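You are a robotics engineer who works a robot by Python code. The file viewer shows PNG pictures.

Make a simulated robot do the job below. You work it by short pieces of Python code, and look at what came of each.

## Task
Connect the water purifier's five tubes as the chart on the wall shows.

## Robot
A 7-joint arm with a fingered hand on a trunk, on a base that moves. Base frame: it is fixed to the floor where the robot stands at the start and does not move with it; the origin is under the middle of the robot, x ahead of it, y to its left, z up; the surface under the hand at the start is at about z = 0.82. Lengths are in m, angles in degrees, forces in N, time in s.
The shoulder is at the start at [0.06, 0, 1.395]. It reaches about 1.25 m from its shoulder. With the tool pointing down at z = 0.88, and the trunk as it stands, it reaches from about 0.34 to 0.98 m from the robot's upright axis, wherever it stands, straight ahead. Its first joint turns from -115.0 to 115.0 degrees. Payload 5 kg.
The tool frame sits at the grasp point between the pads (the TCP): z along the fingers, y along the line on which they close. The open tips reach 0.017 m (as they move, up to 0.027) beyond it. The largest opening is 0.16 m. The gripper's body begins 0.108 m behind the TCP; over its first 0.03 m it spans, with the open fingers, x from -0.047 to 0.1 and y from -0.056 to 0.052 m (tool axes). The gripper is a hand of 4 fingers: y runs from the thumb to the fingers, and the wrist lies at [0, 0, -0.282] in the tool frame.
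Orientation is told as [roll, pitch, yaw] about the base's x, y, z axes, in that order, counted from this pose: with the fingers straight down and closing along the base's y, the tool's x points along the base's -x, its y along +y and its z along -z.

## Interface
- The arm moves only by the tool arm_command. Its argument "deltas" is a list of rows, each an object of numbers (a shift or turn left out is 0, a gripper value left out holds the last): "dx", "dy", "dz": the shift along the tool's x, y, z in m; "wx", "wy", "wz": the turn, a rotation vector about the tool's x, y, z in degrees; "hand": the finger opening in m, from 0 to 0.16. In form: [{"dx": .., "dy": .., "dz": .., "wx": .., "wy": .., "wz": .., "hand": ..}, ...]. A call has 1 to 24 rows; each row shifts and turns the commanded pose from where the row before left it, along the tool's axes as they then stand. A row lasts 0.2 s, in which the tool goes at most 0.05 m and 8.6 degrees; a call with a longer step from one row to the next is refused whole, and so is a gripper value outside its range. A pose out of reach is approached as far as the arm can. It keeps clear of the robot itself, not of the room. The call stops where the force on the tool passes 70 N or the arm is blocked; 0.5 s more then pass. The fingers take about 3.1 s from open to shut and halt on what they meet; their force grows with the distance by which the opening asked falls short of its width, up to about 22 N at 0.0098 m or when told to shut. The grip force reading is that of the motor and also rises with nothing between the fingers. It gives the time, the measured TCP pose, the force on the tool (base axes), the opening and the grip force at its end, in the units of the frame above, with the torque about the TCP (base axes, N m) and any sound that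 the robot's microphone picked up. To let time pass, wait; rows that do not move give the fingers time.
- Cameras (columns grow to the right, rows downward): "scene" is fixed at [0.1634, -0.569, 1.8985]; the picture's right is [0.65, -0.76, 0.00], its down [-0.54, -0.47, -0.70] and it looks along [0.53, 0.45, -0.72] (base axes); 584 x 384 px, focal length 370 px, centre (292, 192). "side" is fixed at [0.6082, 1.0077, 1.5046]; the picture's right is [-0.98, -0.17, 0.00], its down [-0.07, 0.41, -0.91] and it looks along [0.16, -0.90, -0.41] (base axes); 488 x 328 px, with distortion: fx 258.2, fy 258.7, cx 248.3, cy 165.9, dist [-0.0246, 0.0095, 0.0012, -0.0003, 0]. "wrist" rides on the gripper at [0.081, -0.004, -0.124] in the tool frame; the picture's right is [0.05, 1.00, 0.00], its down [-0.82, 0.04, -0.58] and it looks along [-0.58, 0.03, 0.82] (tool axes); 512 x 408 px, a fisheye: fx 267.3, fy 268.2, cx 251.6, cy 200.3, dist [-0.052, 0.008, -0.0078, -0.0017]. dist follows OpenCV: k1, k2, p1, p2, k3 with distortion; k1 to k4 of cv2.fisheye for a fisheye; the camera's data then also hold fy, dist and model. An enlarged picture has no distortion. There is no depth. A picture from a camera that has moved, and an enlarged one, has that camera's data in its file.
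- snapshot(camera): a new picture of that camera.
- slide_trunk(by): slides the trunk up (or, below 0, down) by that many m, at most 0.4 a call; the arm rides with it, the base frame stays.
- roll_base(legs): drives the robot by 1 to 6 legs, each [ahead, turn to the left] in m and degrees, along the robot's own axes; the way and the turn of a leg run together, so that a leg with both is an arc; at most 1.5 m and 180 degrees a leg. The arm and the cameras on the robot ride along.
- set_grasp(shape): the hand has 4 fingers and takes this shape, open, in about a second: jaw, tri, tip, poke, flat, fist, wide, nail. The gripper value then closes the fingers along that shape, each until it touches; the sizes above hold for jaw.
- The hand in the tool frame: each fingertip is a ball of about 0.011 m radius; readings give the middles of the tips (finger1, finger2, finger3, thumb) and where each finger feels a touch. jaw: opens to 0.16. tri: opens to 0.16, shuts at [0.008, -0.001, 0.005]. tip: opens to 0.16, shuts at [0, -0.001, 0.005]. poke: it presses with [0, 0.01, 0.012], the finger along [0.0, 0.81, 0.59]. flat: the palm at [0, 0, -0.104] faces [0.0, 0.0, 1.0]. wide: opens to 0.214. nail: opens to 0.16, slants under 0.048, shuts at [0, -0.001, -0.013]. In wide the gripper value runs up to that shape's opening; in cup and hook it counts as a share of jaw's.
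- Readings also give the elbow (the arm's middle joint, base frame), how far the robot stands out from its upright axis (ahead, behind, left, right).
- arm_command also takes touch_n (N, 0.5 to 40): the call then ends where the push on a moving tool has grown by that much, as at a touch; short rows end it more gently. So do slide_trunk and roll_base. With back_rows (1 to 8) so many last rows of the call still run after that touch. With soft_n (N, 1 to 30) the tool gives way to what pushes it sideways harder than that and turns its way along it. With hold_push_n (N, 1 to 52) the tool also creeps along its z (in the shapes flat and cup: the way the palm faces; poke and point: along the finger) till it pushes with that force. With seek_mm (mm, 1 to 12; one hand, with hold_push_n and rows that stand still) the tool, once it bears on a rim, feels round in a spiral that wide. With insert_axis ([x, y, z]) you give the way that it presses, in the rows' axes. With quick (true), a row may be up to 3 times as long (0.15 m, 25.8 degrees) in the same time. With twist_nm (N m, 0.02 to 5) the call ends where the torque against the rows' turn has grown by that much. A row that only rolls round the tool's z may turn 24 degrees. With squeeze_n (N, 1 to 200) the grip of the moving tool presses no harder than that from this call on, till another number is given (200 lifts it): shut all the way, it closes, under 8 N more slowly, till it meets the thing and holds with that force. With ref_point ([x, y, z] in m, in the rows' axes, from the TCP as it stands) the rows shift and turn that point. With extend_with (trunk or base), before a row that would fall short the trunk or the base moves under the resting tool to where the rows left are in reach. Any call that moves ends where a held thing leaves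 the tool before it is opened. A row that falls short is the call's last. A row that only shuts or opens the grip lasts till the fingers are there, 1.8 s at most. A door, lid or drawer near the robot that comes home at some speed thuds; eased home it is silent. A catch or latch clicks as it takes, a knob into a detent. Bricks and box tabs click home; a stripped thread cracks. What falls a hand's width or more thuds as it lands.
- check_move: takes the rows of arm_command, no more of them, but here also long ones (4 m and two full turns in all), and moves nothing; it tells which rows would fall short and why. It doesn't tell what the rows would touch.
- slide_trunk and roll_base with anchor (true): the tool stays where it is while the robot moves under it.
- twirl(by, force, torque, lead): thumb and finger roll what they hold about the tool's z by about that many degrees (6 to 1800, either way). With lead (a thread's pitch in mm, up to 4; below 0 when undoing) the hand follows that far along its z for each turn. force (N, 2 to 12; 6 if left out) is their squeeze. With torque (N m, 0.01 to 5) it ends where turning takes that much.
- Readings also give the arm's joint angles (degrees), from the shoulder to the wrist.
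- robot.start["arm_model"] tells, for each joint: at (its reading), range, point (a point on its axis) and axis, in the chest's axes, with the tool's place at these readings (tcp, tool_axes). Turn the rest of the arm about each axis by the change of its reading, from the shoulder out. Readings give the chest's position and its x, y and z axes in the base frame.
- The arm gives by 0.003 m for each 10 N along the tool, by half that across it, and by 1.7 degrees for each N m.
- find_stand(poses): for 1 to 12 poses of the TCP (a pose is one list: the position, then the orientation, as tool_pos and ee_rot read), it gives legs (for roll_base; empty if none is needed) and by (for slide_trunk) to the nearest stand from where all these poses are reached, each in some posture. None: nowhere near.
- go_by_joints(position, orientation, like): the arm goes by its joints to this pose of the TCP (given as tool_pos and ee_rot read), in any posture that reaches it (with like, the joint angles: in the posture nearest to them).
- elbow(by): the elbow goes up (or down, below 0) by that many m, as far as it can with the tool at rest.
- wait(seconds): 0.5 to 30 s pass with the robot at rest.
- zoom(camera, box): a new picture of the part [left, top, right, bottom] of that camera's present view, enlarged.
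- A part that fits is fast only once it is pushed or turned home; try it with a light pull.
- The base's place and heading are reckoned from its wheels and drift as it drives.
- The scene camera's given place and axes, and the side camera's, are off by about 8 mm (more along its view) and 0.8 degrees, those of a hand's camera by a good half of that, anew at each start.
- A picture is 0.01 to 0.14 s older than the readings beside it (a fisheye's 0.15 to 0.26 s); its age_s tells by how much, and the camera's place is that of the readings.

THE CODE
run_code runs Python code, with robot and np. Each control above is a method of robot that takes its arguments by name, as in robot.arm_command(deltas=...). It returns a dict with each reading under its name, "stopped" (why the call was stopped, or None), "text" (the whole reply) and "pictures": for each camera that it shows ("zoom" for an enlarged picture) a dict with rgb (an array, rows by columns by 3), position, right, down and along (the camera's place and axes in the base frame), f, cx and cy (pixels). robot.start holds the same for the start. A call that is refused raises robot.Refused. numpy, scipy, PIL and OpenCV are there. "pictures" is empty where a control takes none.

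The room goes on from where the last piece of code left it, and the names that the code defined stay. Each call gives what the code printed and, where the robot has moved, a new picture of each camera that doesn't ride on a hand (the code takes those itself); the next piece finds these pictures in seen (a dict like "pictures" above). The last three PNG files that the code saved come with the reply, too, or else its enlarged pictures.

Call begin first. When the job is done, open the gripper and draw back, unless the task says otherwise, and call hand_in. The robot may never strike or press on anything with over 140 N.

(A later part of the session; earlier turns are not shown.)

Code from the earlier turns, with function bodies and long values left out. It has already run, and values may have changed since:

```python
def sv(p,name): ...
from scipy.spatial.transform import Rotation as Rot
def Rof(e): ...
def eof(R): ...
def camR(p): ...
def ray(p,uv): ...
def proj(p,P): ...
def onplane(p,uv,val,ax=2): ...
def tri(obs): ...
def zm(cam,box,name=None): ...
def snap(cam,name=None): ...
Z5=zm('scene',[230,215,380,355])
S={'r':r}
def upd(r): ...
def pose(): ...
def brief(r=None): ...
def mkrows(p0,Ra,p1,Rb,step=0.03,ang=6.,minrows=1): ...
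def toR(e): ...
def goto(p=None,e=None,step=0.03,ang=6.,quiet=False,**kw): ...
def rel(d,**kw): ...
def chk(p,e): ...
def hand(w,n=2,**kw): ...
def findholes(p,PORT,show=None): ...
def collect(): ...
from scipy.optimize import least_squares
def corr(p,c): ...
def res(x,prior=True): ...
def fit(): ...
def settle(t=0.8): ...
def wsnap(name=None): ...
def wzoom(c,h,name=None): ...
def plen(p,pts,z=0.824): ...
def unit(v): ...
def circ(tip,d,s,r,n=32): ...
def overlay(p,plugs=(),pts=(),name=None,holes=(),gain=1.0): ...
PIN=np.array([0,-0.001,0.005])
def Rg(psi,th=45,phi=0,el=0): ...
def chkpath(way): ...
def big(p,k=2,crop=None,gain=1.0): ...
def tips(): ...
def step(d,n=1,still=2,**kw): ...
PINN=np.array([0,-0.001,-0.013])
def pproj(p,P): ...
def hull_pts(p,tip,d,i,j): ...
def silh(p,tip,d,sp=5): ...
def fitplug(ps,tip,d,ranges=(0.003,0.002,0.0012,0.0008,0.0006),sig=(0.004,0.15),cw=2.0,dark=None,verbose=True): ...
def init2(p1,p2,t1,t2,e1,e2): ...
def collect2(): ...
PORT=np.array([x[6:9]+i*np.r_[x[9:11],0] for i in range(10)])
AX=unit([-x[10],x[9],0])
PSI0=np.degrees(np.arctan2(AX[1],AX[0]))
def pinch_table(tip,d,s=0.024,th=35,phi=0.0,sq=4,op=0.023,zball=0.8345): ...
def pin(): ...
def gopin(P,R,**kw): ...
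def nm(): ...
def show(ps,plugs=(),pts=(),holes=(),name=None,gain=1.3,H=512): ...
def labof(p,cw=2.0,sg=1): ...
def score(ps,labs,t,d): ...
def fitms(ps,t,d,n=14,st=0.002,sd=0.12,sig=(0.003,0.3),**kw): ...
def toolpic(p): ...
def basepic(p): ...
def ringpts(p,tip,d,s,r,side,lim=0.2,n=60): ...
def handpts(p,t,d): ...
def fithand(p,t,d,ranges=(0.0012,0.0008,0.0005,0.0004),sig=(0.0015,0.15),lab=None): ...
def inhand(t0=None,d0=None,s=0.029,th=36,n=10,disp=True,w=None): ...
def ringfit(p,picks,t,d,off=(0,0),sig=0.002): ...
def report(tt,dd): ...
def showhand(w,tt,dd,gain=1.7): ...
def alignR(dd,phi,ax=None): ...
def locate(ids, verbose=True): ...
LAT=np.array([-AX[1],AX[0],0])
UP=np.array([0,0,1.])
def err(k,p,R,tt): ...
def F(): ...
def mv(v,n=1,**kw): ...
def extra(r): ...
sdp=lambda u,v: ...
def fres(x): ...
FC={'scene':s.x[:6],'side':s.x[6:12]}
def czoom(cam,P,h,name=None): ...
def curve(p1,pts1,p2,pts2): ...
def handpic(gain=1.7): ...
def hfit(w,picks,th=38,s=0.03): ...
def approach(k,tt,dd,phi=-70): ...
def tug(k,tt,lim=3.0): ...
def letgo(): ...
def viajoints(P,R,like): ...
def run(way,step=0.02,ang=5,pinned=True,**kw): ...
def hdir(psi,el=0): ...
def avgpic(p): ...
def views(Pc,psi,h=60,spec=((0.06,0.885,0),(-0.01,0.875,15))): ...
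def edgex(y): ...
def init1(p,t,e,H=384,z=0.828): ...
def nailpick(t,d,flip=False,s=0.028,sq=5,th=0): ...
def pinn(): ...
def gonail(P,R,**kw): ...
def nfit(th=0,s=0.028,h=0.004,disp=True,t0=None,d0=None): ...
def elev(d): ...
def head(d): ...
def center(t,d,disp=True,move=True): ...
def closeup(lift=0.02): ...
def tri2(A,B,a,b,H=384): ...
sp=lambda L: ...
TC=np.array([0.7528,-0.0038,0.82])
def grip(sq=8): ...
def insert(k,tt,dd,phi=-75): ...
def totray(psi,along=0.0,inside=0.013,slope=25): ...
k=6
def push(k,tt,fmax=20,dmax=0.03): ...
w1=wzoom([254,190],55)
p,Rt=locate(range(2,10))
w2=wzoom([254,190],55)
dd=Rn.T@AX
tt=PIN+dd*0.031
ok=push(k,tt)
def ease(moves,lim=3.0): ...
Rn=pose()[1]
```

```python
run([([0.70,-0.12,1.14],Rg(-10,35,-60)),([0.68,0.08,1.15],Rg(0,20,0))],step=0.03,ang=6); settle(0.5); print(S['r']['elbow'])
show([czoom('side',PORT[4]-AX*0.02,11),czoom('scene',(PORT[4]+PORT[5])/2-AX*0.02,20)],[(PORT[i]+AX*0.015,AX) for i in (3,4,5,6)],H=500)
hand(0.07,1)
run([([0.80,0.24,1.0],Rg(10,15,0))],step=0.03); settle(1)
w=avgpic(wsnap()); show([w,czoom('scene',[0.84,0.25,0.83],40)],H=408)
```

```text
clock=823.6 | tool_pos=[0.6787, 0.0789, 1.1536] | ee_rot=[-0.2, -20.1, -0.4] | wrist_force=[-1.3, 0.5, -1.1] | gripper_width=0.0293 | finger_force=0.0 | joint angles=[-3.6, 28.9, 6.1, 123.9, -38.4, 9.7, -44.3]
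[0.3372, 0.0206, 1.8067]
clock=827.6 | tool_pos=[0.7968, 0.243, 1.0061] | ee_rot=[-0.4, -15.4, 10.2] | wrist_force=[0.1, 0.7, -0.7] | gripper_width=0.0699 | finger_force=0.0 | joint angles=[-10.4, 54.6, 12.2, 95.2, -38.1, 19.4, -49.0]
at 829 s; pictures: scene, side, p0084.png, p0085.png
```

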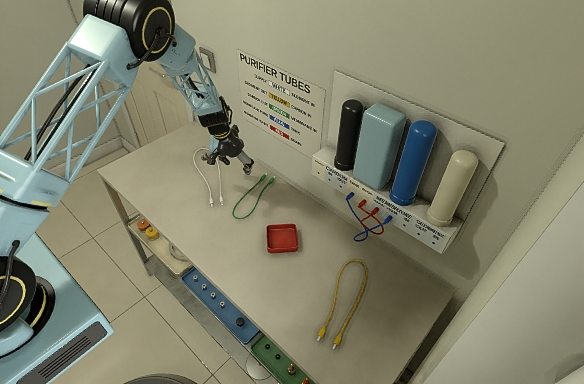

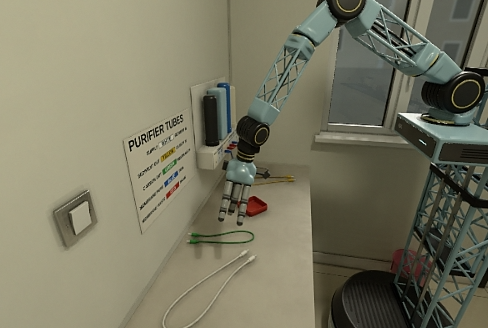

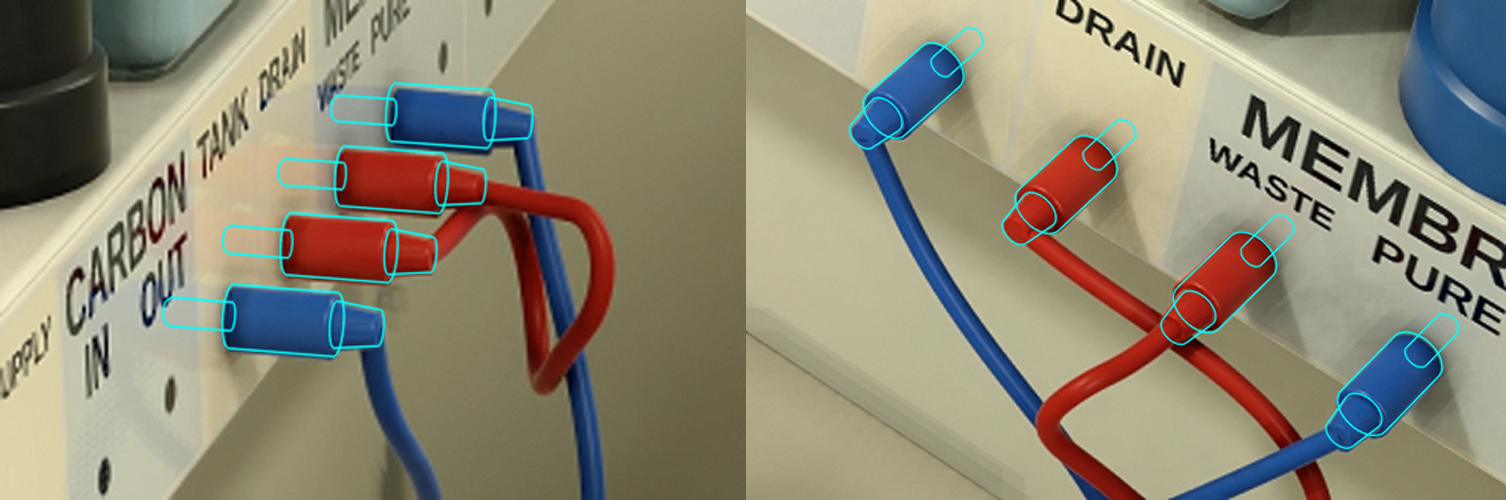

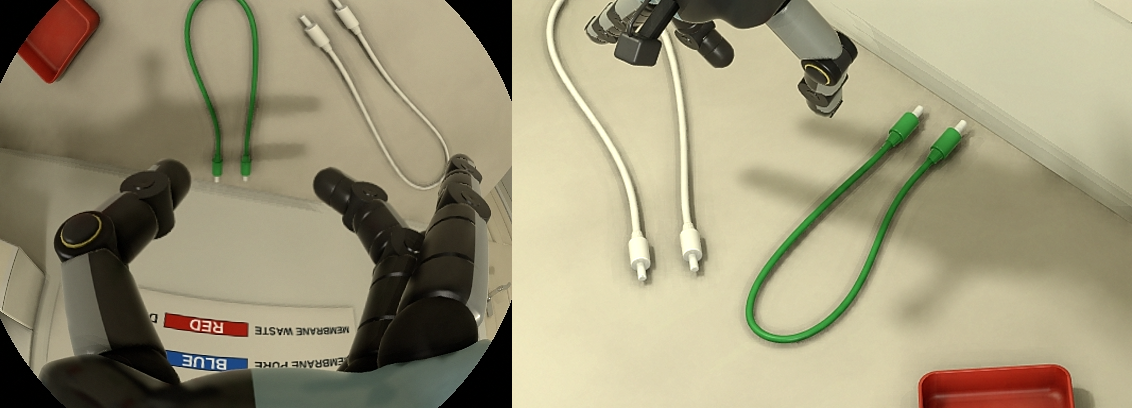

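```python
Pc=np.array([0.948,0.238,0.828])
V=views(Pc,13,h=70,spec=((0.0,0.885,8),(-0.03,0.875,30)))
g1=fitms(V,[0.9648,0.2634,0.828],hdir(13),n=8,st=0.004); g2=fitms(V,[0.9754,0.2246,0.828],hdir(14),n=8,st=0.004); show(V,[g1,g2],H=450)
At=czoom('scene',TC,24); show([At],H=384)
```

```text
clock=831.6 | tool_pos=[0.9466, 0.2407, 0.8887] | ee_rot=[0.3, -7.5, 13.0] | wrist_force=[-0.7, -0.4, 0.8] | gripper_width=0.0699 | finger_force=0.1 | joint angles=[-5.3, 82.9, 24.6, 48.8, -33.3, 46.0, -73.2]
clock=834.5 | tool_pos=[0.9173, 0.2322, 0.8778] | ee_rot=[0.1, -30.2, 12.9] | wrist_force=[-0.3, 0.4, 0.0] | gripper_width=0.0699 | finger_force=0.1 | joint angles=[-17.9, 71.7, -3.7, 79.7, -38.2, -1.9, -46.7]
scores [np.float64(0.62), np.float64(0.4), np.float64(0.37), np.float64(0.34), np.float64(0.34)] tip [0.9681 0.2712 0.8276] d [ 0.9516  0.2667 -0.1528] heading 15.7 elev -8.8
scores [np.float64(0.6), np.float64(0.32), np.float64(0.27), np.float64(0.24), np.float64(0.23)] tip [0.9725 0.2296 0.8293] d [ 0.9223  0.1468 -0.3574] heading 9.0 elev -20.9
at 835 s; pictures: scene, side, p0086.png, p0087.png
```

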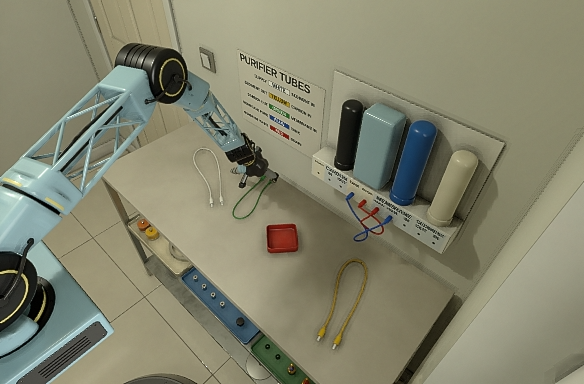

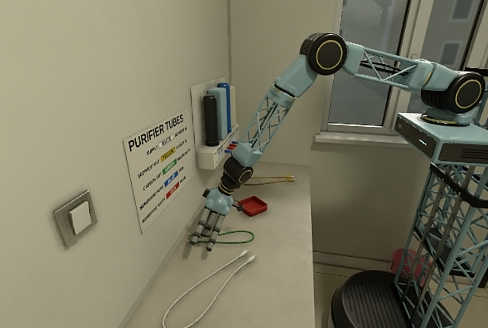

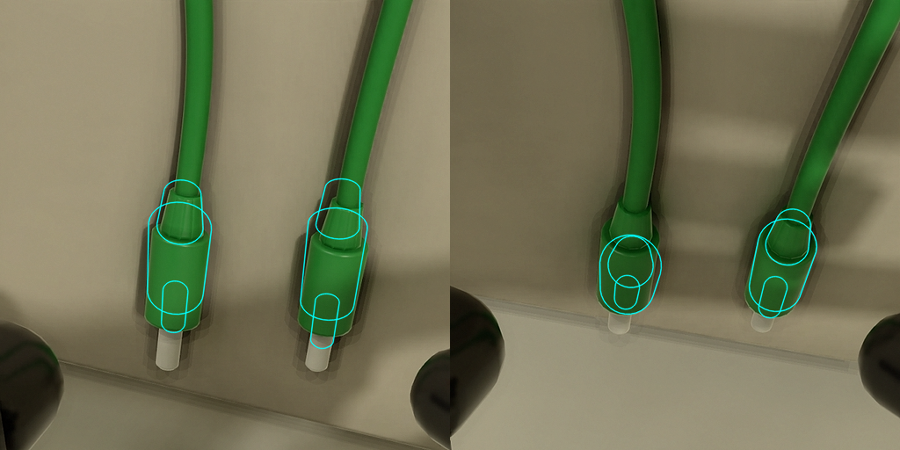

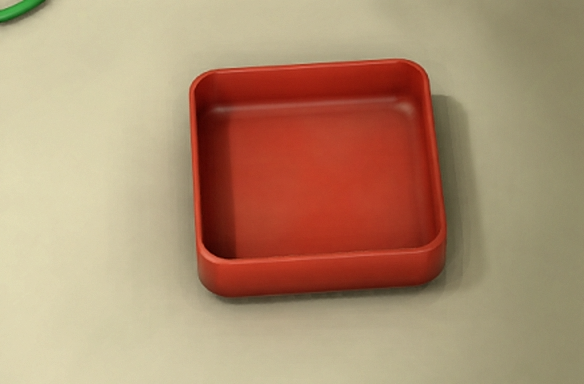

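```python
f=512/450
g2=fitms(V,*init2(V[0],V[1],(167*f,363*f),((619-450)*f,326*f),(186*f,195*f),((633-450)*f,208*f)),n=6)
g1=fitms(V,*init2(V[0],V[1],(316*f,364*f),((761-450)*f,324*f),(348*f,204*f),((797-450)*f,220*f)),n=6); show(V,[g1,g2],H=384)
def trayfit(p,sides,z=0.8485):
    Q=[np.array([onplane(p,u,z)[:2] for u in s]) for s in sides]
    def f(x):
        o=[]
        for k,q in enumerate(Q):
            n=hdir(x[2]+90*k)[:2]; o+=list((q-x[:2])@n-x[3])
        return o
    s=least_squares(f,[0.75,0,48,0.055]); print('tray',s.x,np.abs(s.fun).max()); return s.x
TR=trayfit(At,[[(230,70),(390,62)],[(193,100),(198,225)],[(240,261),(410,250)],[(429,95),(442,215)]])
TR0=trayfit(corr(Z5,FC['scene']),[[(190,26),(245,21)],[(177,40),(183,80)],[(198,92),(255,85)],[(258,35),(265,72)]])
```

```text
init [0.984  0.2305 0.8317] [0.9369 0.2242 0.8265] [0.0002, 0.0002] [0.0004, 0.0004] 0.047800436943059854
scores [np.float64(0.88), np.float64(0.88), np.float64(0.88), np.float64(0.88), np.float64(0.88)] tip [0.985  0.2306 0.8317] d [0.9838 0.13   0.1237] heading 7.5 elev 7.1
init [0.975  0.2717 0.8288] [0.9275 0.2625 0.8283] [0.0003, 0.0003] [0.0003, 0.0003] 0.048351478539308865
scores [np.float64(0.87), np.float64(0.87), np.float64(0.87), np.float64(0.87), np.float64(0.87)] tip [0.9762 0.2723 0.8284] d [0.9799 0.1954 0.0397] heading 11.3 elev 2.3
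tray [ 0.7581 -0.014  45.6463  0.0534] 0.0005357795023168688
tray [ 0.7536 -0.0033 49.6451  0.0535] 0.0009929607425899697
at 835 s; pictures: p0088.png
```

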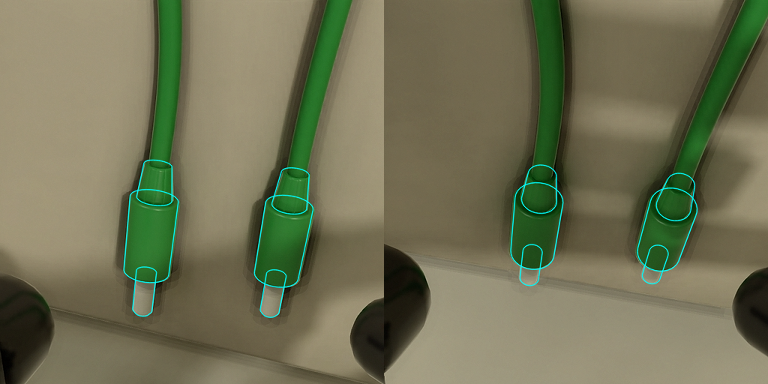

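```python
TC=np.array([TR[0],TR[1],0.82])
pinch_table(g2[0],g2[1],s=0.025,th=12,phi=0,sq=3)
r=step([0,0,0.010],n=3); print(r['gripper_width'],r['finger_force'],r.get('touch'),r['stopped'])
z=0.845
if r['gripper_width']>0.005:
    ok=run([([0.92,0.20,z],Rg(-2,12)),([0.875,0.16,z],Rg(-35,10)),([0.855,0.115,z],Rg(-80,8)),([0.835,0.075,z+0.008],Rg(-120,5))],step=0.01,ang=4)
settle(0.5); show([wzoom([252,150],90),czoom('scene',[0.82,0.15,0.83],50)],H=384)
```

```text
clock=842.2 | stopped=stopped in row 5: the force on the tool changed by as much as was asked; the commanded pose now lies on the row's line, as far along as the tool got | tool_pos=[0.9578, 0.2289, 0.8399] | ee_rot=[0.0, -11.8, 7.5] | wrist_force=[-1.2, 0.4, 1.6] | gripper_width=0.0237 | finger_force=0.0 | joint angles=[-5.8, 86.3, 22.2, 48.0, -35.7, 39.0, -65.9]
    touch [None, None, None, [0.0082, -0.0268, 0.019]]
clock=843.0 | tool_pos=[0.9577, 0.2291, 0.8402] | ee_rot=[-0.1, -11.9, 7.5] | wrist_force=[-0.7, -0.2, 3.4] | mean force=[-0.65, -0.22, 3.38] | gripper_width=0.0227 | finger_force=0.0 | joint angles=[-5.9, 86.3, 22.1, 47.9, -35.7, 39.0, -65.8]
    touch [None, None, None, [0.0082, -0.027, 0.0187]]
clock=845.0 | tool_pos=[0.9578, 0.229, 0.8403] | ee_rot=[-0.2, -12.0, 7.7] | wrist_force=[0.1, -1.6, 4.2] | mean force=[-0.19, -1.42, 2.63] | gripper_width=0.0083 | finger_force=3.1 | joint angles=[-6.0, 86.3, 21.9, 47.9, -35.8, 39.0, -65.6]
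    touch [None, [-0.0005, 0.0073, 0.0089], None, [0.0039, -0.0116, 0.0138]]
[[0.0306, 0.1151, -0.0063], [0.0, 0.0159, 0.0055], [-0.0309, 0.1101, -0.004], [-0.0002, -0.0168, 0.0038]]
0.0079 3.4 [None, [-0.0004, 0.0062, 0.0093], None, [0.0, -0.0057, 0.0079]] None
clock=854.6 | stopped=stopped in row 4: the held thing left the tool; the commanded pose is now the measured one | tool_pos=[0.8521, 0.1088, 0.8501] | ee_rot=[0.4, -7.4, -88.0] | wrist_force=[-0.1, 0.3, 1.0] | gripper_width=0.0 | finger_force=3.1 | joint angles=[-12.1, 75.3, -3.0, 68.4, -7.3, 37.5, 15.2]
    touch [None, None, None, [0.0043, -0.0086, 0.0145]]
at 855 s; pictures: scene, side, p0089.png
```

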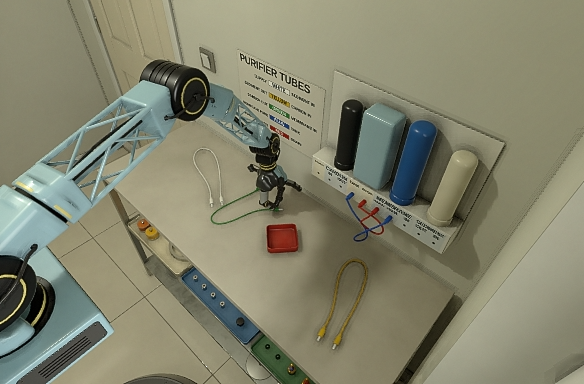

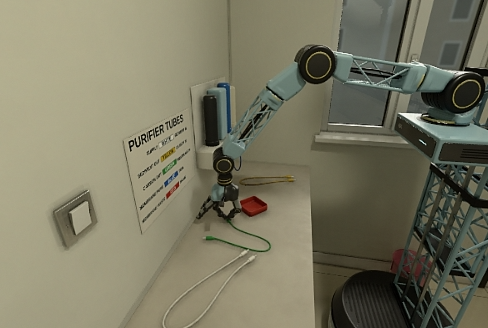

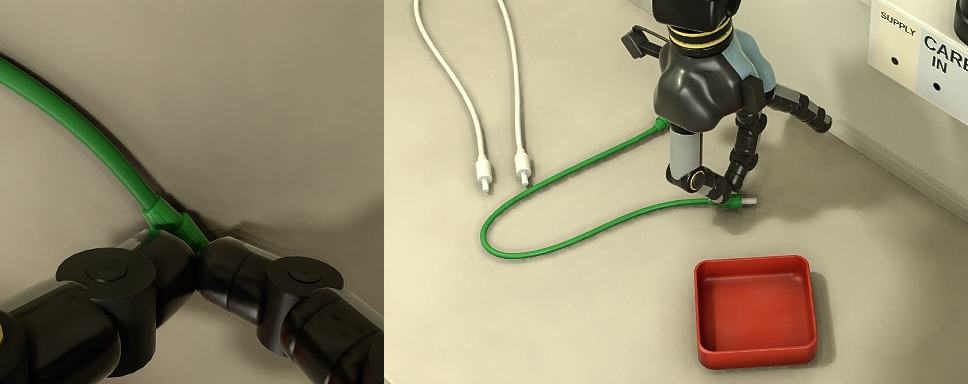

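```python
hand(0.03,1); rel([0,0,0.04],step=0.01,quiet=True); hand(0.06,1)
Pc=np.array([0.85,0.105,0.828])
V=views(Pc,-48,h=60,spec=((0.045,0.885,0),)); show(V,H=384)
```

```text
clock=860.9 | tool_pos=[0.8827, 0.0727, 0.8905] | ee_rot=[0.0, 0.0, -48.0] | wrist_force=[-0.2, -0.3, -0.3] | gripper_width=0.0583 | finger_force=0.2 | joint angles=[1.2, 74.0, 11.6, 65.8, -17.0, 41.7, -27.2]
at 862 s; pictures: scene, side, p0090.png
```

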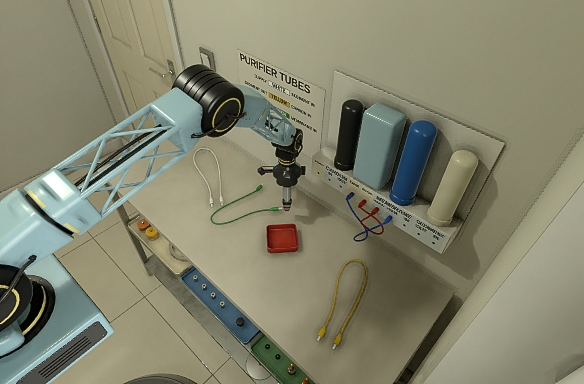

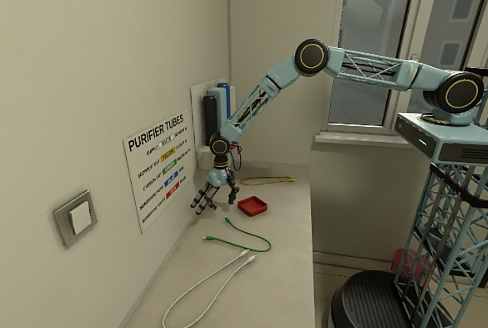

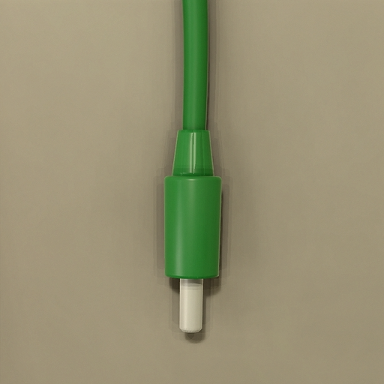

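```python
t,d=fitms(V,*init1(V[0],(190,330),(195,131)),n=4,sig=(0.0015,0.05)); t,d=onplane(V[0],pproj(V[0],t),0.8275),hdir(head(d))
def nail_to_tray(psi,flip=False,inside=0.012,along=0.0,via=()):
    r=step([0,0,0.012],n=3); r=hand(0.0,1,squeeze_n=8); print(r['gripper_width'],r['finger_force'],r.get('touch'))
    if r['gripper_width']<0.005: return False
    hd=hdir(psi); P=TC-hd*(0.0535-inside-0.021)+hdir(psi+90)*along; yaw=psi+(180 if flip else 0); R=Rg(yaw,0)
    way=[(pinn()*[1,1,0]+[0,0,0.872],pose()[1])]+list(via)+[(P+[0,0,0.055],R)]
    if not run([(np.array(p)-R_@PINN,R_) for p,R_ in way],step=0.012,ang=4,pinned=False): return False
    gonail(P+[0,0,0.0425],R,step=0.003,touch_n=2); settle(1.0)
    hand(0.018,1); hand(0.03,1); settle(0.5); rel([0,0,0.035],step=0.01,quiet=True)
    upd(robot.set_grasp(shape='tip')); hand(0.06,1); settle(0.5); return True
nailpick(t,d)
print(nail_to_tray(TR[2]-90))
w=avgpic(wzoom(TC+[0,0,0.02],70)); B=czoom('side',TC+[0,0,0.02],16); A=czoom('scene',TC+[-0.05,0.08,0.0],55); show([w,B,A],H=384)
```

```text
init [0.8714 0.0844 0.828 ] 0.05015547473089072
scores [np.float64(0.97), np.float64(0.97), np.float64(0.93), np.float64(0.91)] tip [0.87   0.0858 0.8344] d [ 0.6957 -0.7087  0.1169] heading -45.5 elev 6.7
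clock=862.7 | tool_pos=[0.852, 0.1043, 0.8923] | ee_rot=[0.1, -0.3, -45.4] | wrist_force=[-0.8, 0.3, -0.2] | gripper_width=0.0583 | finger_force=0.0 | joint angles=[-1.0, 71.2, 11.3, 72.4, -17.7, 37.8, -25.8]
clock=868.0 | tool_pos=[0.8523, 0.1037, 0.8511] | ee_rot=[-0.2, 0.1, -45.4] | wrist_force=[-0.7, 0.7, -0.3] | gripper_width=0.0267 | finger_force=0.1 | joint angles=[-1.3, 75.5, 11.0, 68.9, -17.8, 37.5, -26.1]
clock=872.0 | stopped=stopped in row 8: the force on the tool changed by as much as was asked; the commanded pose now lies on the row's line, as far along as the tool got | tool_pos=[0.8523, 0.1062, 0.8192] | ee_rot=[-0.1, 0.1, -45.4] | wrist_force=[-0.1, 0.8, 1.8] | gripper_width=0.0261 | finger_force=0.1 | joint angles=[-1.6, 78.7, 10.7, 66.4, -17.9, 36.5, -26.3]
    touch [None, [-0.0013, 0.0182, -0.0011], None, None]
clock=872.8 | tool_pos=[0.8524, 0.1062, 0.8192] | ee_rot=[-0.1, 0.1, -45.4] | wrist_force=[0.5, -0.1, 2.8] | mean force=[-0.59, 0.23, 2.85] | gripper_width=0.0259 | finger_force=0.0 | joint angles=[-1.6, 78.7, 10.7, 66.4, -17.9, 36.5, -26.3]
    touch [None, [-0.0001, 0.0182, -0.0007], None, [0.0002, -0.0256, -0.001]]
[[0.9209 0.2147 0.8347]
 [0.869  0.1224 0.8313]
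 [0.9624 0.1727 0.8332]
 [0.833  0.0882 0.8332]]
clock=874.2 | tool_pos=[0.854, 0.1065, 0.8184] | ee_rot=[0.0, -0.1, -45.6] | wrist_force=[1.0, 0.9, 3.4] | mean force=[0.34, 0.09, 3.04] | gripper_width=0.0123 | finger_force=4.8 | joint angles=[-1.6, 78.8, 10.8, 66.4, -17.8, 36.3, -26.3]
    touch [[0.0293, 0.1197, -0.0007], [-0.0001, 0.0063, -0.0125], [-0.0295, 0.1198, -0.0016], [-0.0003, -0.0103, -0.0101]]
[[0.0302, 0.1204, -0.0107], [0.0002, 0.0141, -0.0131], [-0.0306, 0.1202, -0.0104], [0.0004, -0.0201, -0.0134]]
0.0095 8.1 [[0.0295, 0.102, 0.0105], [0.0001, 0.0062, -0.0117], [-0.0302, 0.1022, 0.011], [0.0001, -0.0088, -0.012]]
clock=880.7 | tool_pos=[0.7446, 0.0017, 0.8628] | ee_rot=[0.0, 0.0, -44.5] | wrist_force=[0.0, 0.4, -0.4] | gripper_width=0.0085 | finger_force=8.1 | joint angles=[6.1, 66.2, 8.4, 92.5, -20.4, 22.7, -29.3]
    touch [None, [0.0005, 0.0054, -0.0108], None, [0.0003, -0.0091, -0.0111]]
clock=882.3 | tool_pos=[0.7437, 0.0005, 0.848] | ee_rot=[0.1, 0.0, -44.6] | wrist_force=[0.3, 0.2, -0.6] | gripper_width=0.0092 | finger_force=7.2 | joint angles=[6.0, 67.6, 8.2, 91.7, -20.5, 22.2, -29.2]
    touch [None, [0.0002, 0.0054, -0.0107], None, [0.0001, -0.0094, -0.0108]]
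True
at 892 s; pictures: scene, side, p0091.png, p0092.png
```

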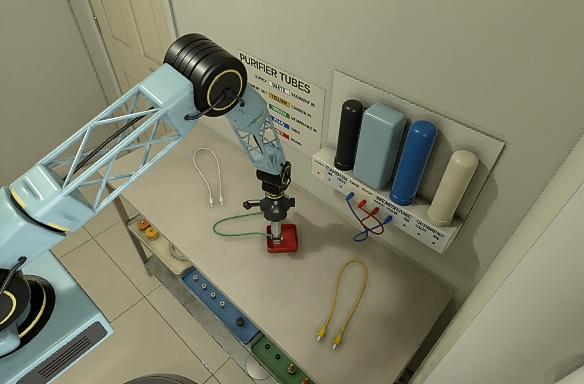

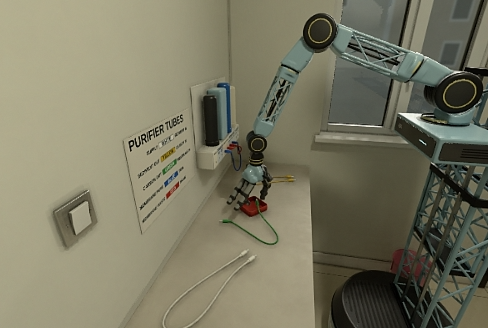

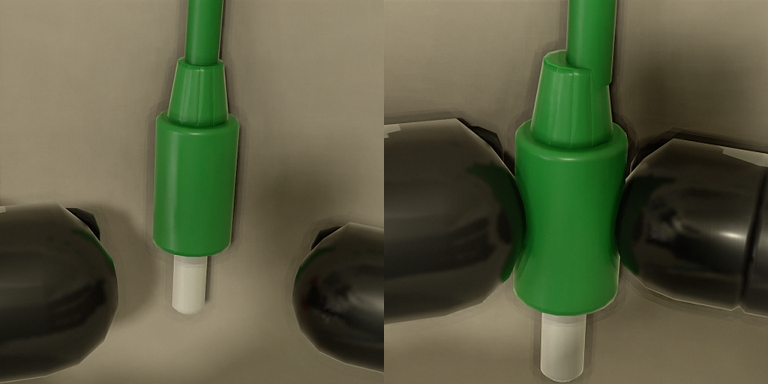

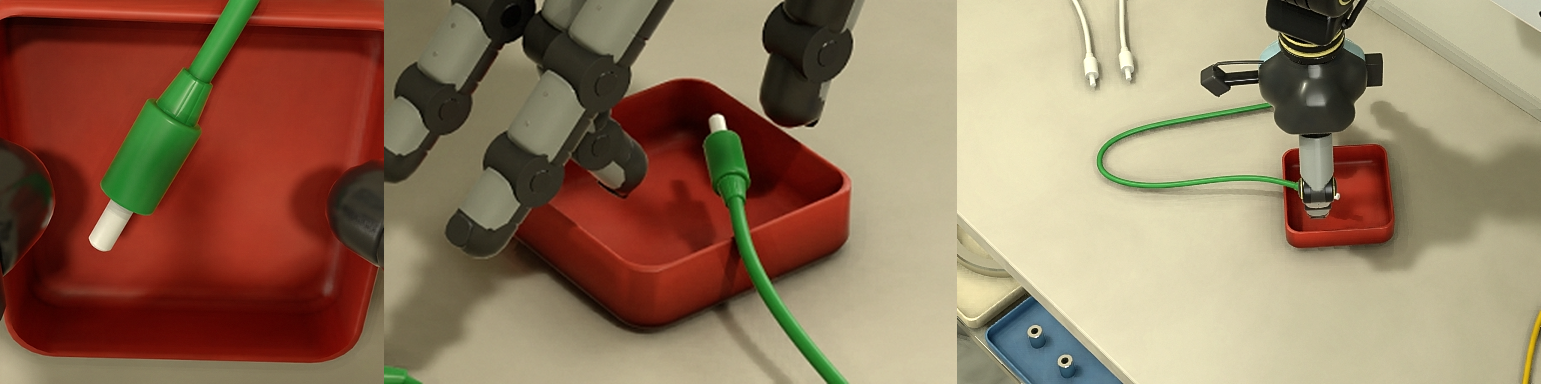

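```python
import inspect,time
brief()
```

```text
clock=892.0 | tool_pos=[0.7426, 0.0003, 0.8821] | ee_rot=[0.1, -0.1, -44.5] | wrist_force=[0.4, -0.7, 1.0] | mean force=[0.13, -0.16, 0.23] | gripper_width=0.06 | finger_force=0.1 | joint angles=[6.4, 64.1, 8.8, 93.8, -20.2, 23.6, -29.5]
at 892 s; pictures: none, as the robot has not moved
```

```python
show([w,B],H=384); show([A],H=500)
```

```text
at 892 s; pictures: p0093.png, p0094.png
```

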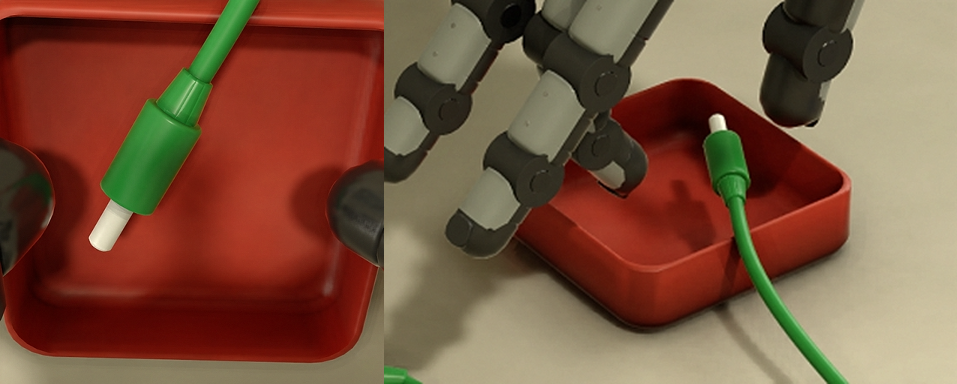

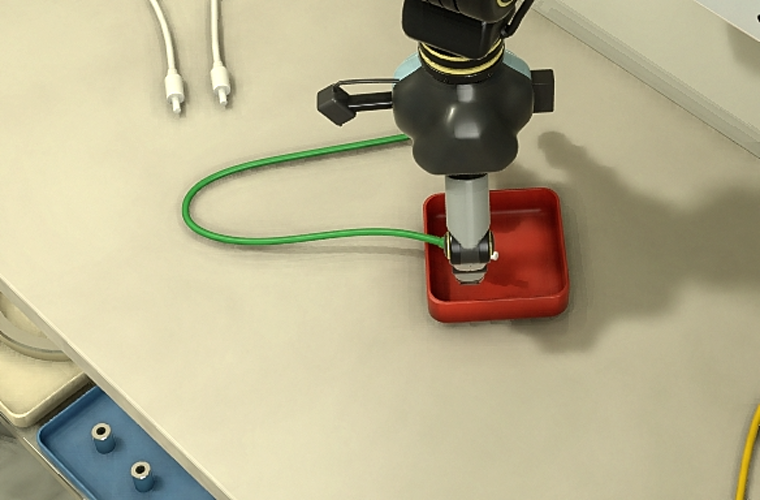

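```python
t0,r1=tri2(w,B,(100,244),(717,118)); e0,r2=tri2(w,B,(201,77),(735,197)); print(t0,r1,e0,r2,np.linalg.norm(t0-e0))
d0=unit(t0-e0); print(head(d0),elev(d0))
V=views((t0+e0)/2,head(d0),55,spec=((0.03,0.895,10),(-0.005,0.89,38)))
show(V,[(t0,d0)],H=384)
```

```text
[ 0.7417 -0.03    0.8658] [0.0008, 0.0008] [0.7279 0.0159 0.8598] [0.0011, 0.0011] 0.04828598192114869
-73.30617461862526 7.1998890649313285
clock=893.7 | tool_pos=[0.7457, -0.035, 0.9016] | ee_rot=[-0.2, -9.8, -73.1] | wrist_force=[0.3, 0.2, 0.0] | gripper_width=0.06 | finger_force=0.0 | joint angles=[-6.2, 62.0, -6.9, 96.1, -10.5, 20.2, -3.8]
clock=896.2 | tool_pos=[0.7351, 0.0002, 0.8937] | ee_rot=[-0.1, -37.9, -73.5] | wrist_force=[0.5, -0.6, 0.2] | gripper_width=0.06 | finger_force=0.1 | joint angles=[-41.6, 75.1, -35.0, 96.7, -9.3, 20.8, 21.1]
at 897 s; pictures: scene, side, p0095.png
```

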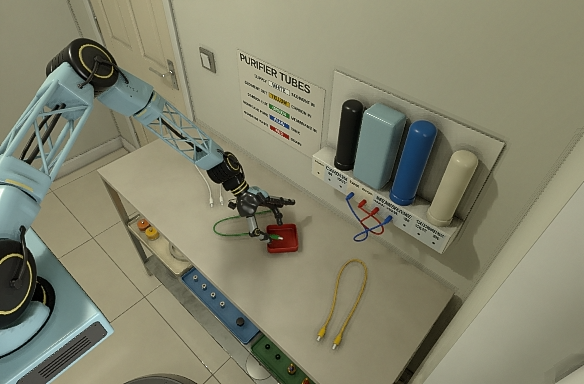

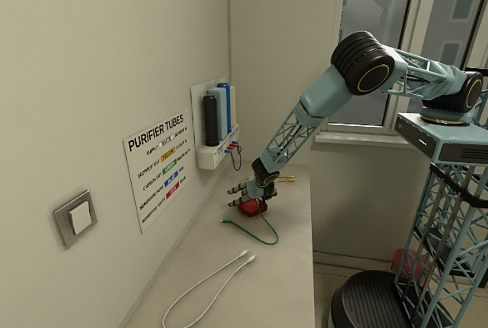

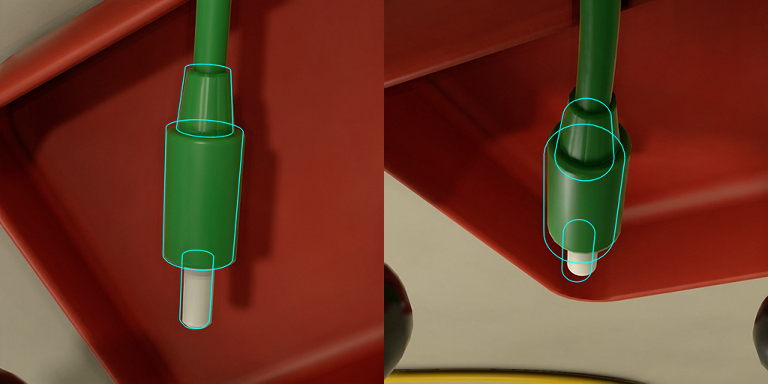

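```python
t,d=fitms(V+[w],t0,d0,n=8,st=0.001,sd=0.04)
show(V+[B],[(t,d)],H=384)
psi=head(d); el=elev(d); G=t-d*0.030
R=Rg(psi,40,0,el); print(G, R[:,2])
hand(0.026,2)
run([(G-R[:,2]*0.012+[0,0,0.012],R)],step=0.008)
gopin(G,R,step=0.004,touch_n=3,quiet=True); brief()
tt,dd=center(t,d)
```

```text
scores [np.float64(0.86), np.float64(0.86), np.float64(0.86), np.float64(0.86), np.float64(0.86)] tip [ 0.7431 -0.0327  0.8614] d [ 0.291  -0.9396  0.1802] heading -72.8 elev 10.4
[ 0.7343 -0.0046  0.856 ] [ 0.2279 -0.7359 -0.6376]
clock=900.2 | tool_pos=[0.7317, 0.0071, 0.8798] | ee_rot=[0.3, -50.5, -73.0] | wrist_force=[0.7, -0.9, -1.0] | gripper_width=0.0276 | finger_force=0.1 | joint angles=[-51.4, 85.5, -42.4, 92.9, -8.6, 26.0, 29.8]
clock=901.7 | tool_pos=[0.7348, -0.0006, 0.8557] | ee_rot=[-0.1, -50.2, -72.8] | wrist_force=[0.8, -0.1, 0.7] | gripper_width=0.0276 | finger_force=0.1 | joint angles=[-50.2, 87.6, -41.9, 91.1, -8.4, 25.6, 30.0]
    touch [None, None, None, [0.0125, -0.0329, -0.0032]]
scores [np.float64(0.99), np.float64(0.99), np.float64(0.99), np.float64(0.99), np.float64(0.99)] tip [-0.022  -0.0013  0.0156] d [-0.7488 -0.0008  0.6628] heading -179.9 elev 41.5
tip [-0.0249 -0.0011  0.0198] theta 41.5 yaw -0.0 s 0.0285 off [-0.0036 -0.0001 -0.0041]
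at 903 s; pictures: scene, side, p0096.png, p0097.png
```

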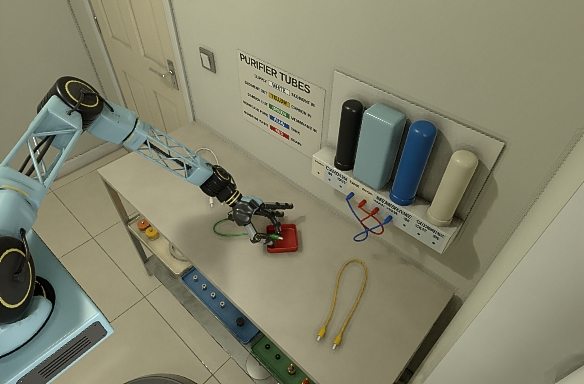

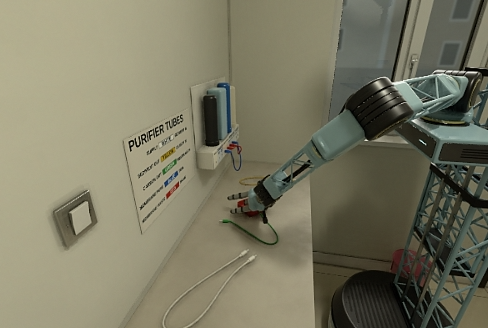

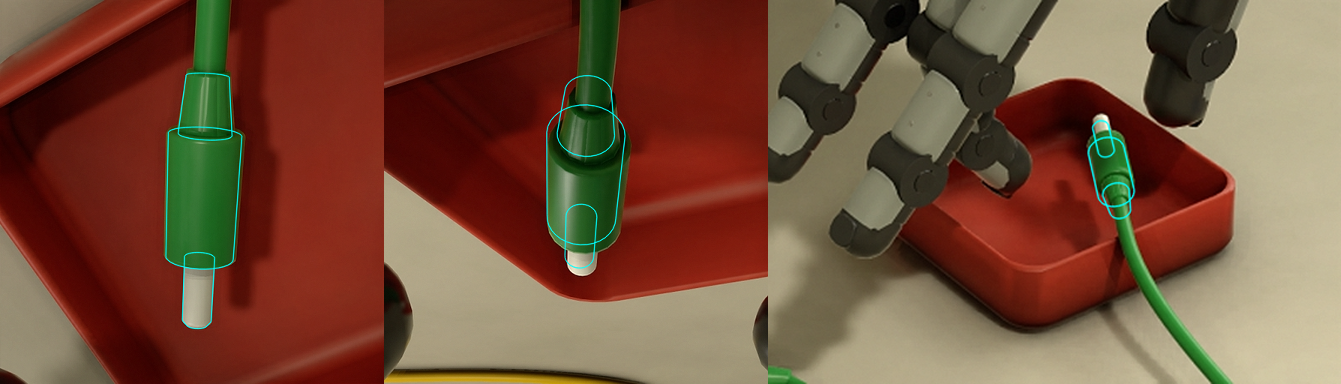

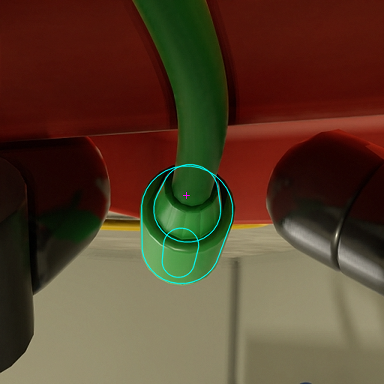

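```python
brief()
p0,Rn=pose(); t=p0+Rn@tt; d=Rn@dd
tt,dd=center(t,d,move=False)
wh=handpic()
p0,Rn=pose()
B=czoom('side',pin(),22); A=czoom('scene',pin(),22)
show([A,B],[(p0+Rn@tt,Rn@dd)],[pin()],H=384)
```

```text
clock=903.4 | tool_pos=[0.732, 0.0013, 0.8614] | ee_rot=[0.0, -49.9, -72.6] | wrist_force=[0.8, 0.2, 0.5] | mean force=[0.55, 0.14, -0.04] | gripper_width=0.0275 | finger_force=0.0 | joint angles=[-50.4, 87.0, -42.0, 91.8, -8.5, 25.4, 29.9]
scores [np.float64(0.99), np.float64(0.99), np.float64(0.99), np.float64(0.99), np.float64(0.99)] tip [-0.0179 -0.0007  0.0188] d [-0.7433  0.0002  0.6689] heading 180.0 elev 42.0
tip [-0.0202 -0.0006  0.0224] theta 42.0 yaw 0.0 s 0.0266 off [-0.0004  0.0004 -0.0004]
at 904 s; pictures: scene, side, p0098.png, p0099.png, p0100.png
```

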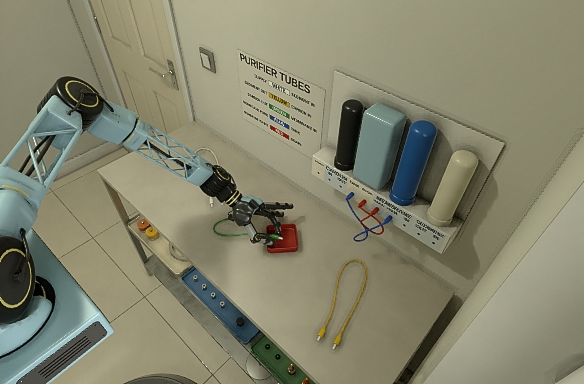

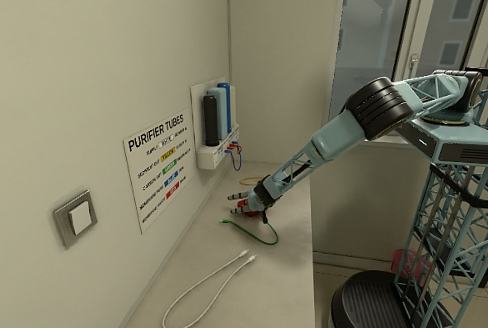

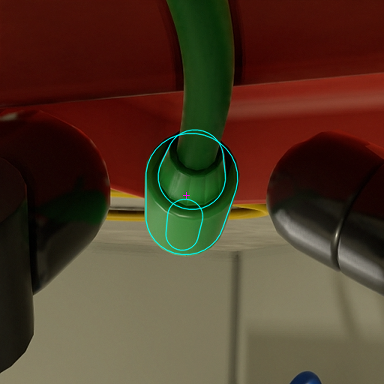

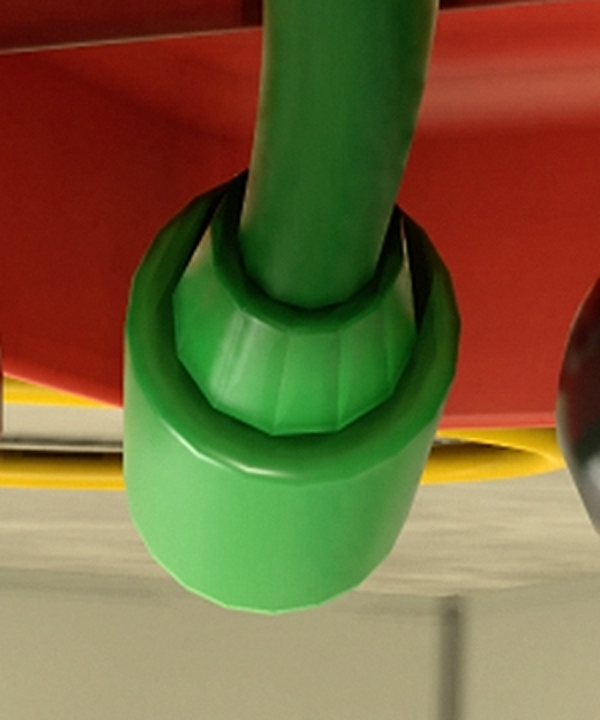

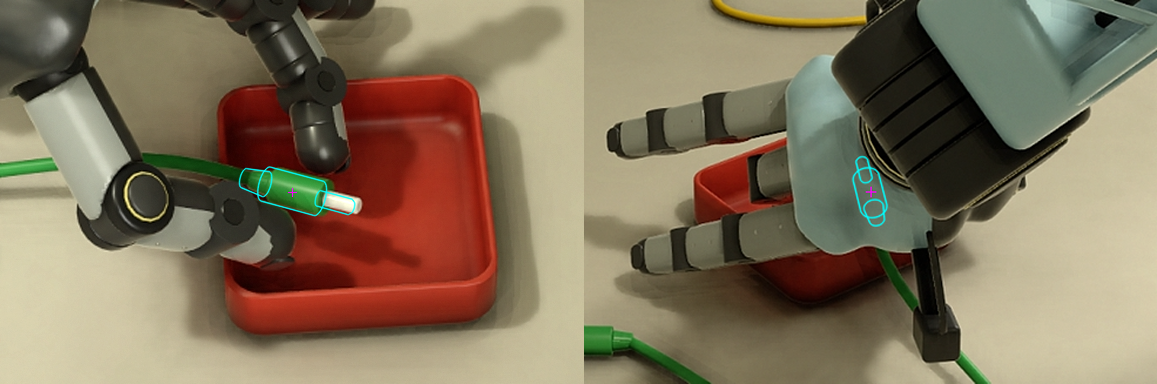

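```python
way=[(pin()+[0,0,0.045],Rg(-65,41,-10,6)),(np.array([0.78,-0.05,0.99]),Rg(-25,41,-60)),(PORT[2]-AX*0.06,Rg(PSI0,41,-75))]
w2=[(np.array(p)-R_@PIN,R_) for p,R_ in way]
p0,Ra=pose(); rows=[]
for p,R_ in w2: rows+=mkrows(p0,Ra,p,R_,0.2,25); p0,Ra=p,R_
txt=robot.check_move(deltas=rows)['text']; print(txt)
if 'every row' in txt and grip(8):
    w0=toolpic(wzoom([254,184],42))
    run(way,step=0.02,ang=6)
    settle(0.5); print(S['r']['elbow'])
    wh=handpic()
    show([w0,czoom('scene',pin(),40),czoom('side',pin(),30)],H=384)
```

```text
every row is in reach
fingertips at the last pose, as now bent (base frame): [[0.839, -0.102, 0.932], [0.87, -0.117, 1.023], [0.881, -0.057, 0.935], [0.868, -0.128, 1.072]]
grip 906.3 0.0094 7.6 [None, [0.0003, 0.0087, 0.0062], None, [-0.0006, -0.0064, 0.0045]]
clock=912.3 | tool_pos=[0.8679, -0.1173, 1.0455] | ee_rot=[-78.1, -9.8, 38.2] | wrist_force=[-0.4, 0.3, -0.5] | gripper_width=0.0099 | finger_force=7.6 | joint angles=[-55.3, 101.2, -66.9, 97.5, -59.6, 9.5, -4.7]
    touch [None, [0.0013, 0.0087, 0.0064], None, [-0.0006, -0.0074, 0.0049]]
[0.3676, 0.3775, 1.2754]
at 914 s; pictures: scene, side, p0101.png, p0102.png
```

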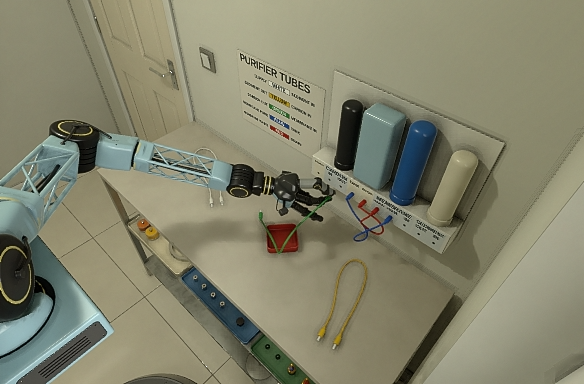

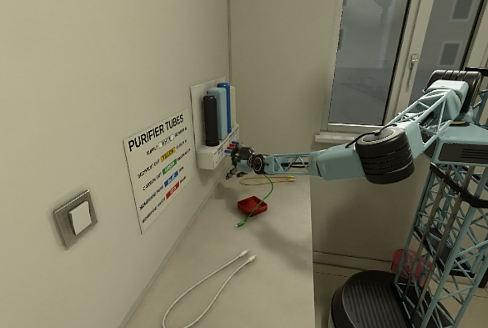

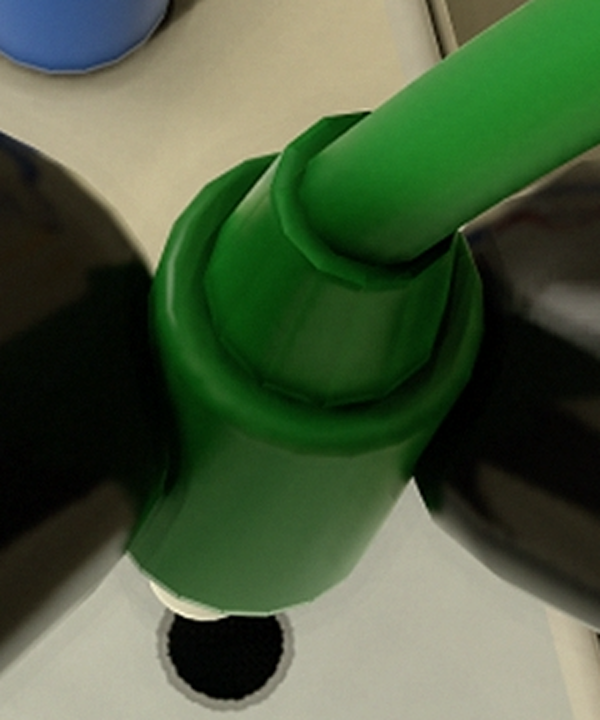

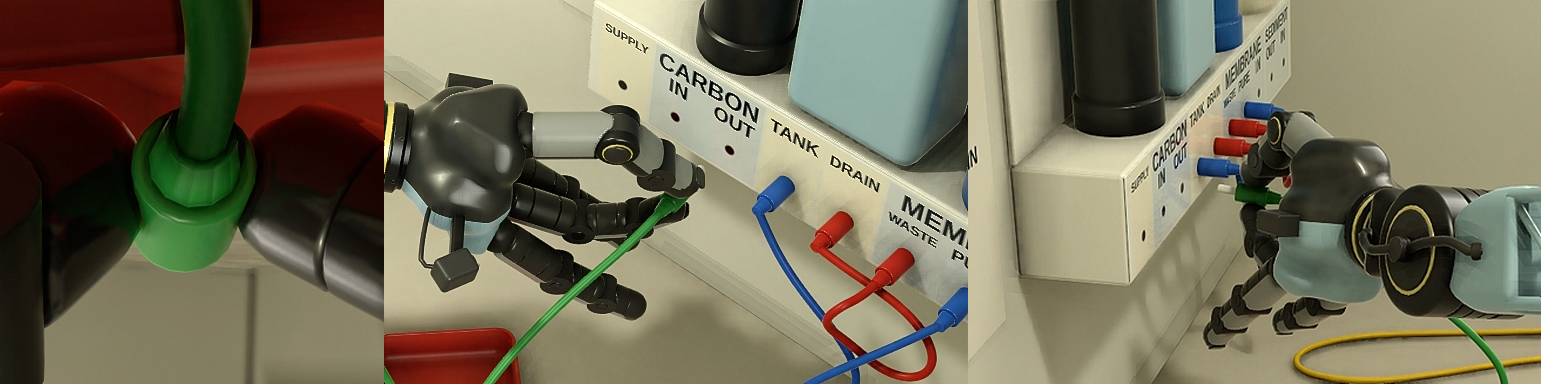

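```python
tt,dd=hfit(wh,{'front':[(130,553),(165,590),(215,610),(265,614),(310,600),(348,577)],'rear':[(152,300),(175,220),(225,175),(275,154),(200,402),(260,440),(330,455),(400,440),(483,315),(472,255)],'boot':[(272,190),(290,150),(325,117),(368,112),(283,235),(315,270),(362,287),(410,283),(450,255)],'tip':[(155,590),(180,612),(205,619),(228,616)]},40,0.03)
Ral=alignR(dd,-75); print(Rot.from_matrix(Ral@pose()[1].T).as_rotvec(degrees=True))
p0,Rn=pose(); show([czoom('side',pin(),14)],[(p0+Rn@tt,Rn@dd)],H=384)
```

```text
rms px 1.7819917494227218
tip [-0.0214 -0.0036  0.0207] theta 36.4 yaw -6.5 s 0.0267 off [-0.0001  0.0004 -0.    ]
[-0.2651  7.3233 -2.7131]
at 917 s; pictures: p0103.png, p0104.png
```

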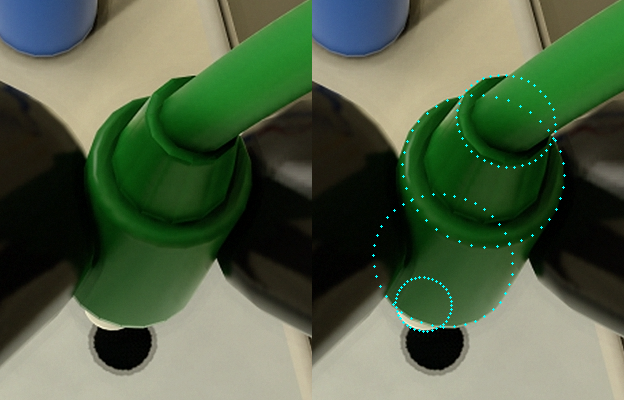

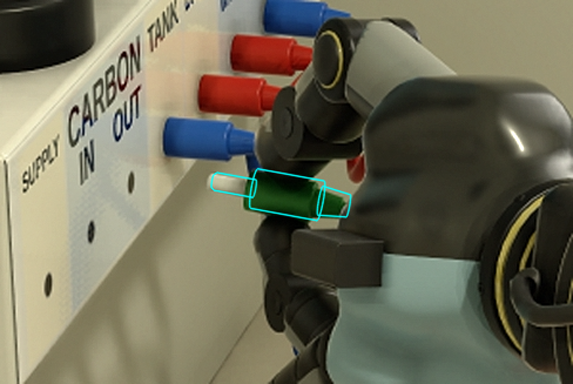

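```python
ok=approach(2,tt,dd,-75); print(ok); brief()
wh=handpic(); showhand(wh,tt,dd)
```

```text
holes [0, 1, 2] corr mm [ 0.4  0.7 -0.4] deg [ 0.05  0.01 -0.01] res [-0.2 -0.1  0.1  0.1  0.1  0.1]
tip err mm [-20.2  -1.5  -0.8] axis err [0.2 0.2]
holes [0, 1] corr mm [-0.2 -0.2 -1.4] deg [-0.    0.02 -0.  ] res [-0.1  0.   0.2 -0.1]
tip err mm [-4.2 -0.4 -0.3] [-0.1  0.3 -0.4]
True
clock=930.2 | tool_pos=[0.8943, -0.1191, 1.0479] | ee_rot=[-74.1, -4.1, 35.3] | wrist_force=[-0.8, -0.5, 0.4] | mean force=[0.17, 0.08, -0.26] | gripper_width=0.01 | finger_force=8.2 | joint angles=[-47.2, 89.7, -57.7, 91.7, -61.0, 18.2, -20.3]
    touch [None, [-0.0004, 0.0081, 0.005], None, [-0.0011, -0.0064, 0.0055]]
at 931 s; pictures: scene, side, p0105.png, p0106.png, p0107.png
```

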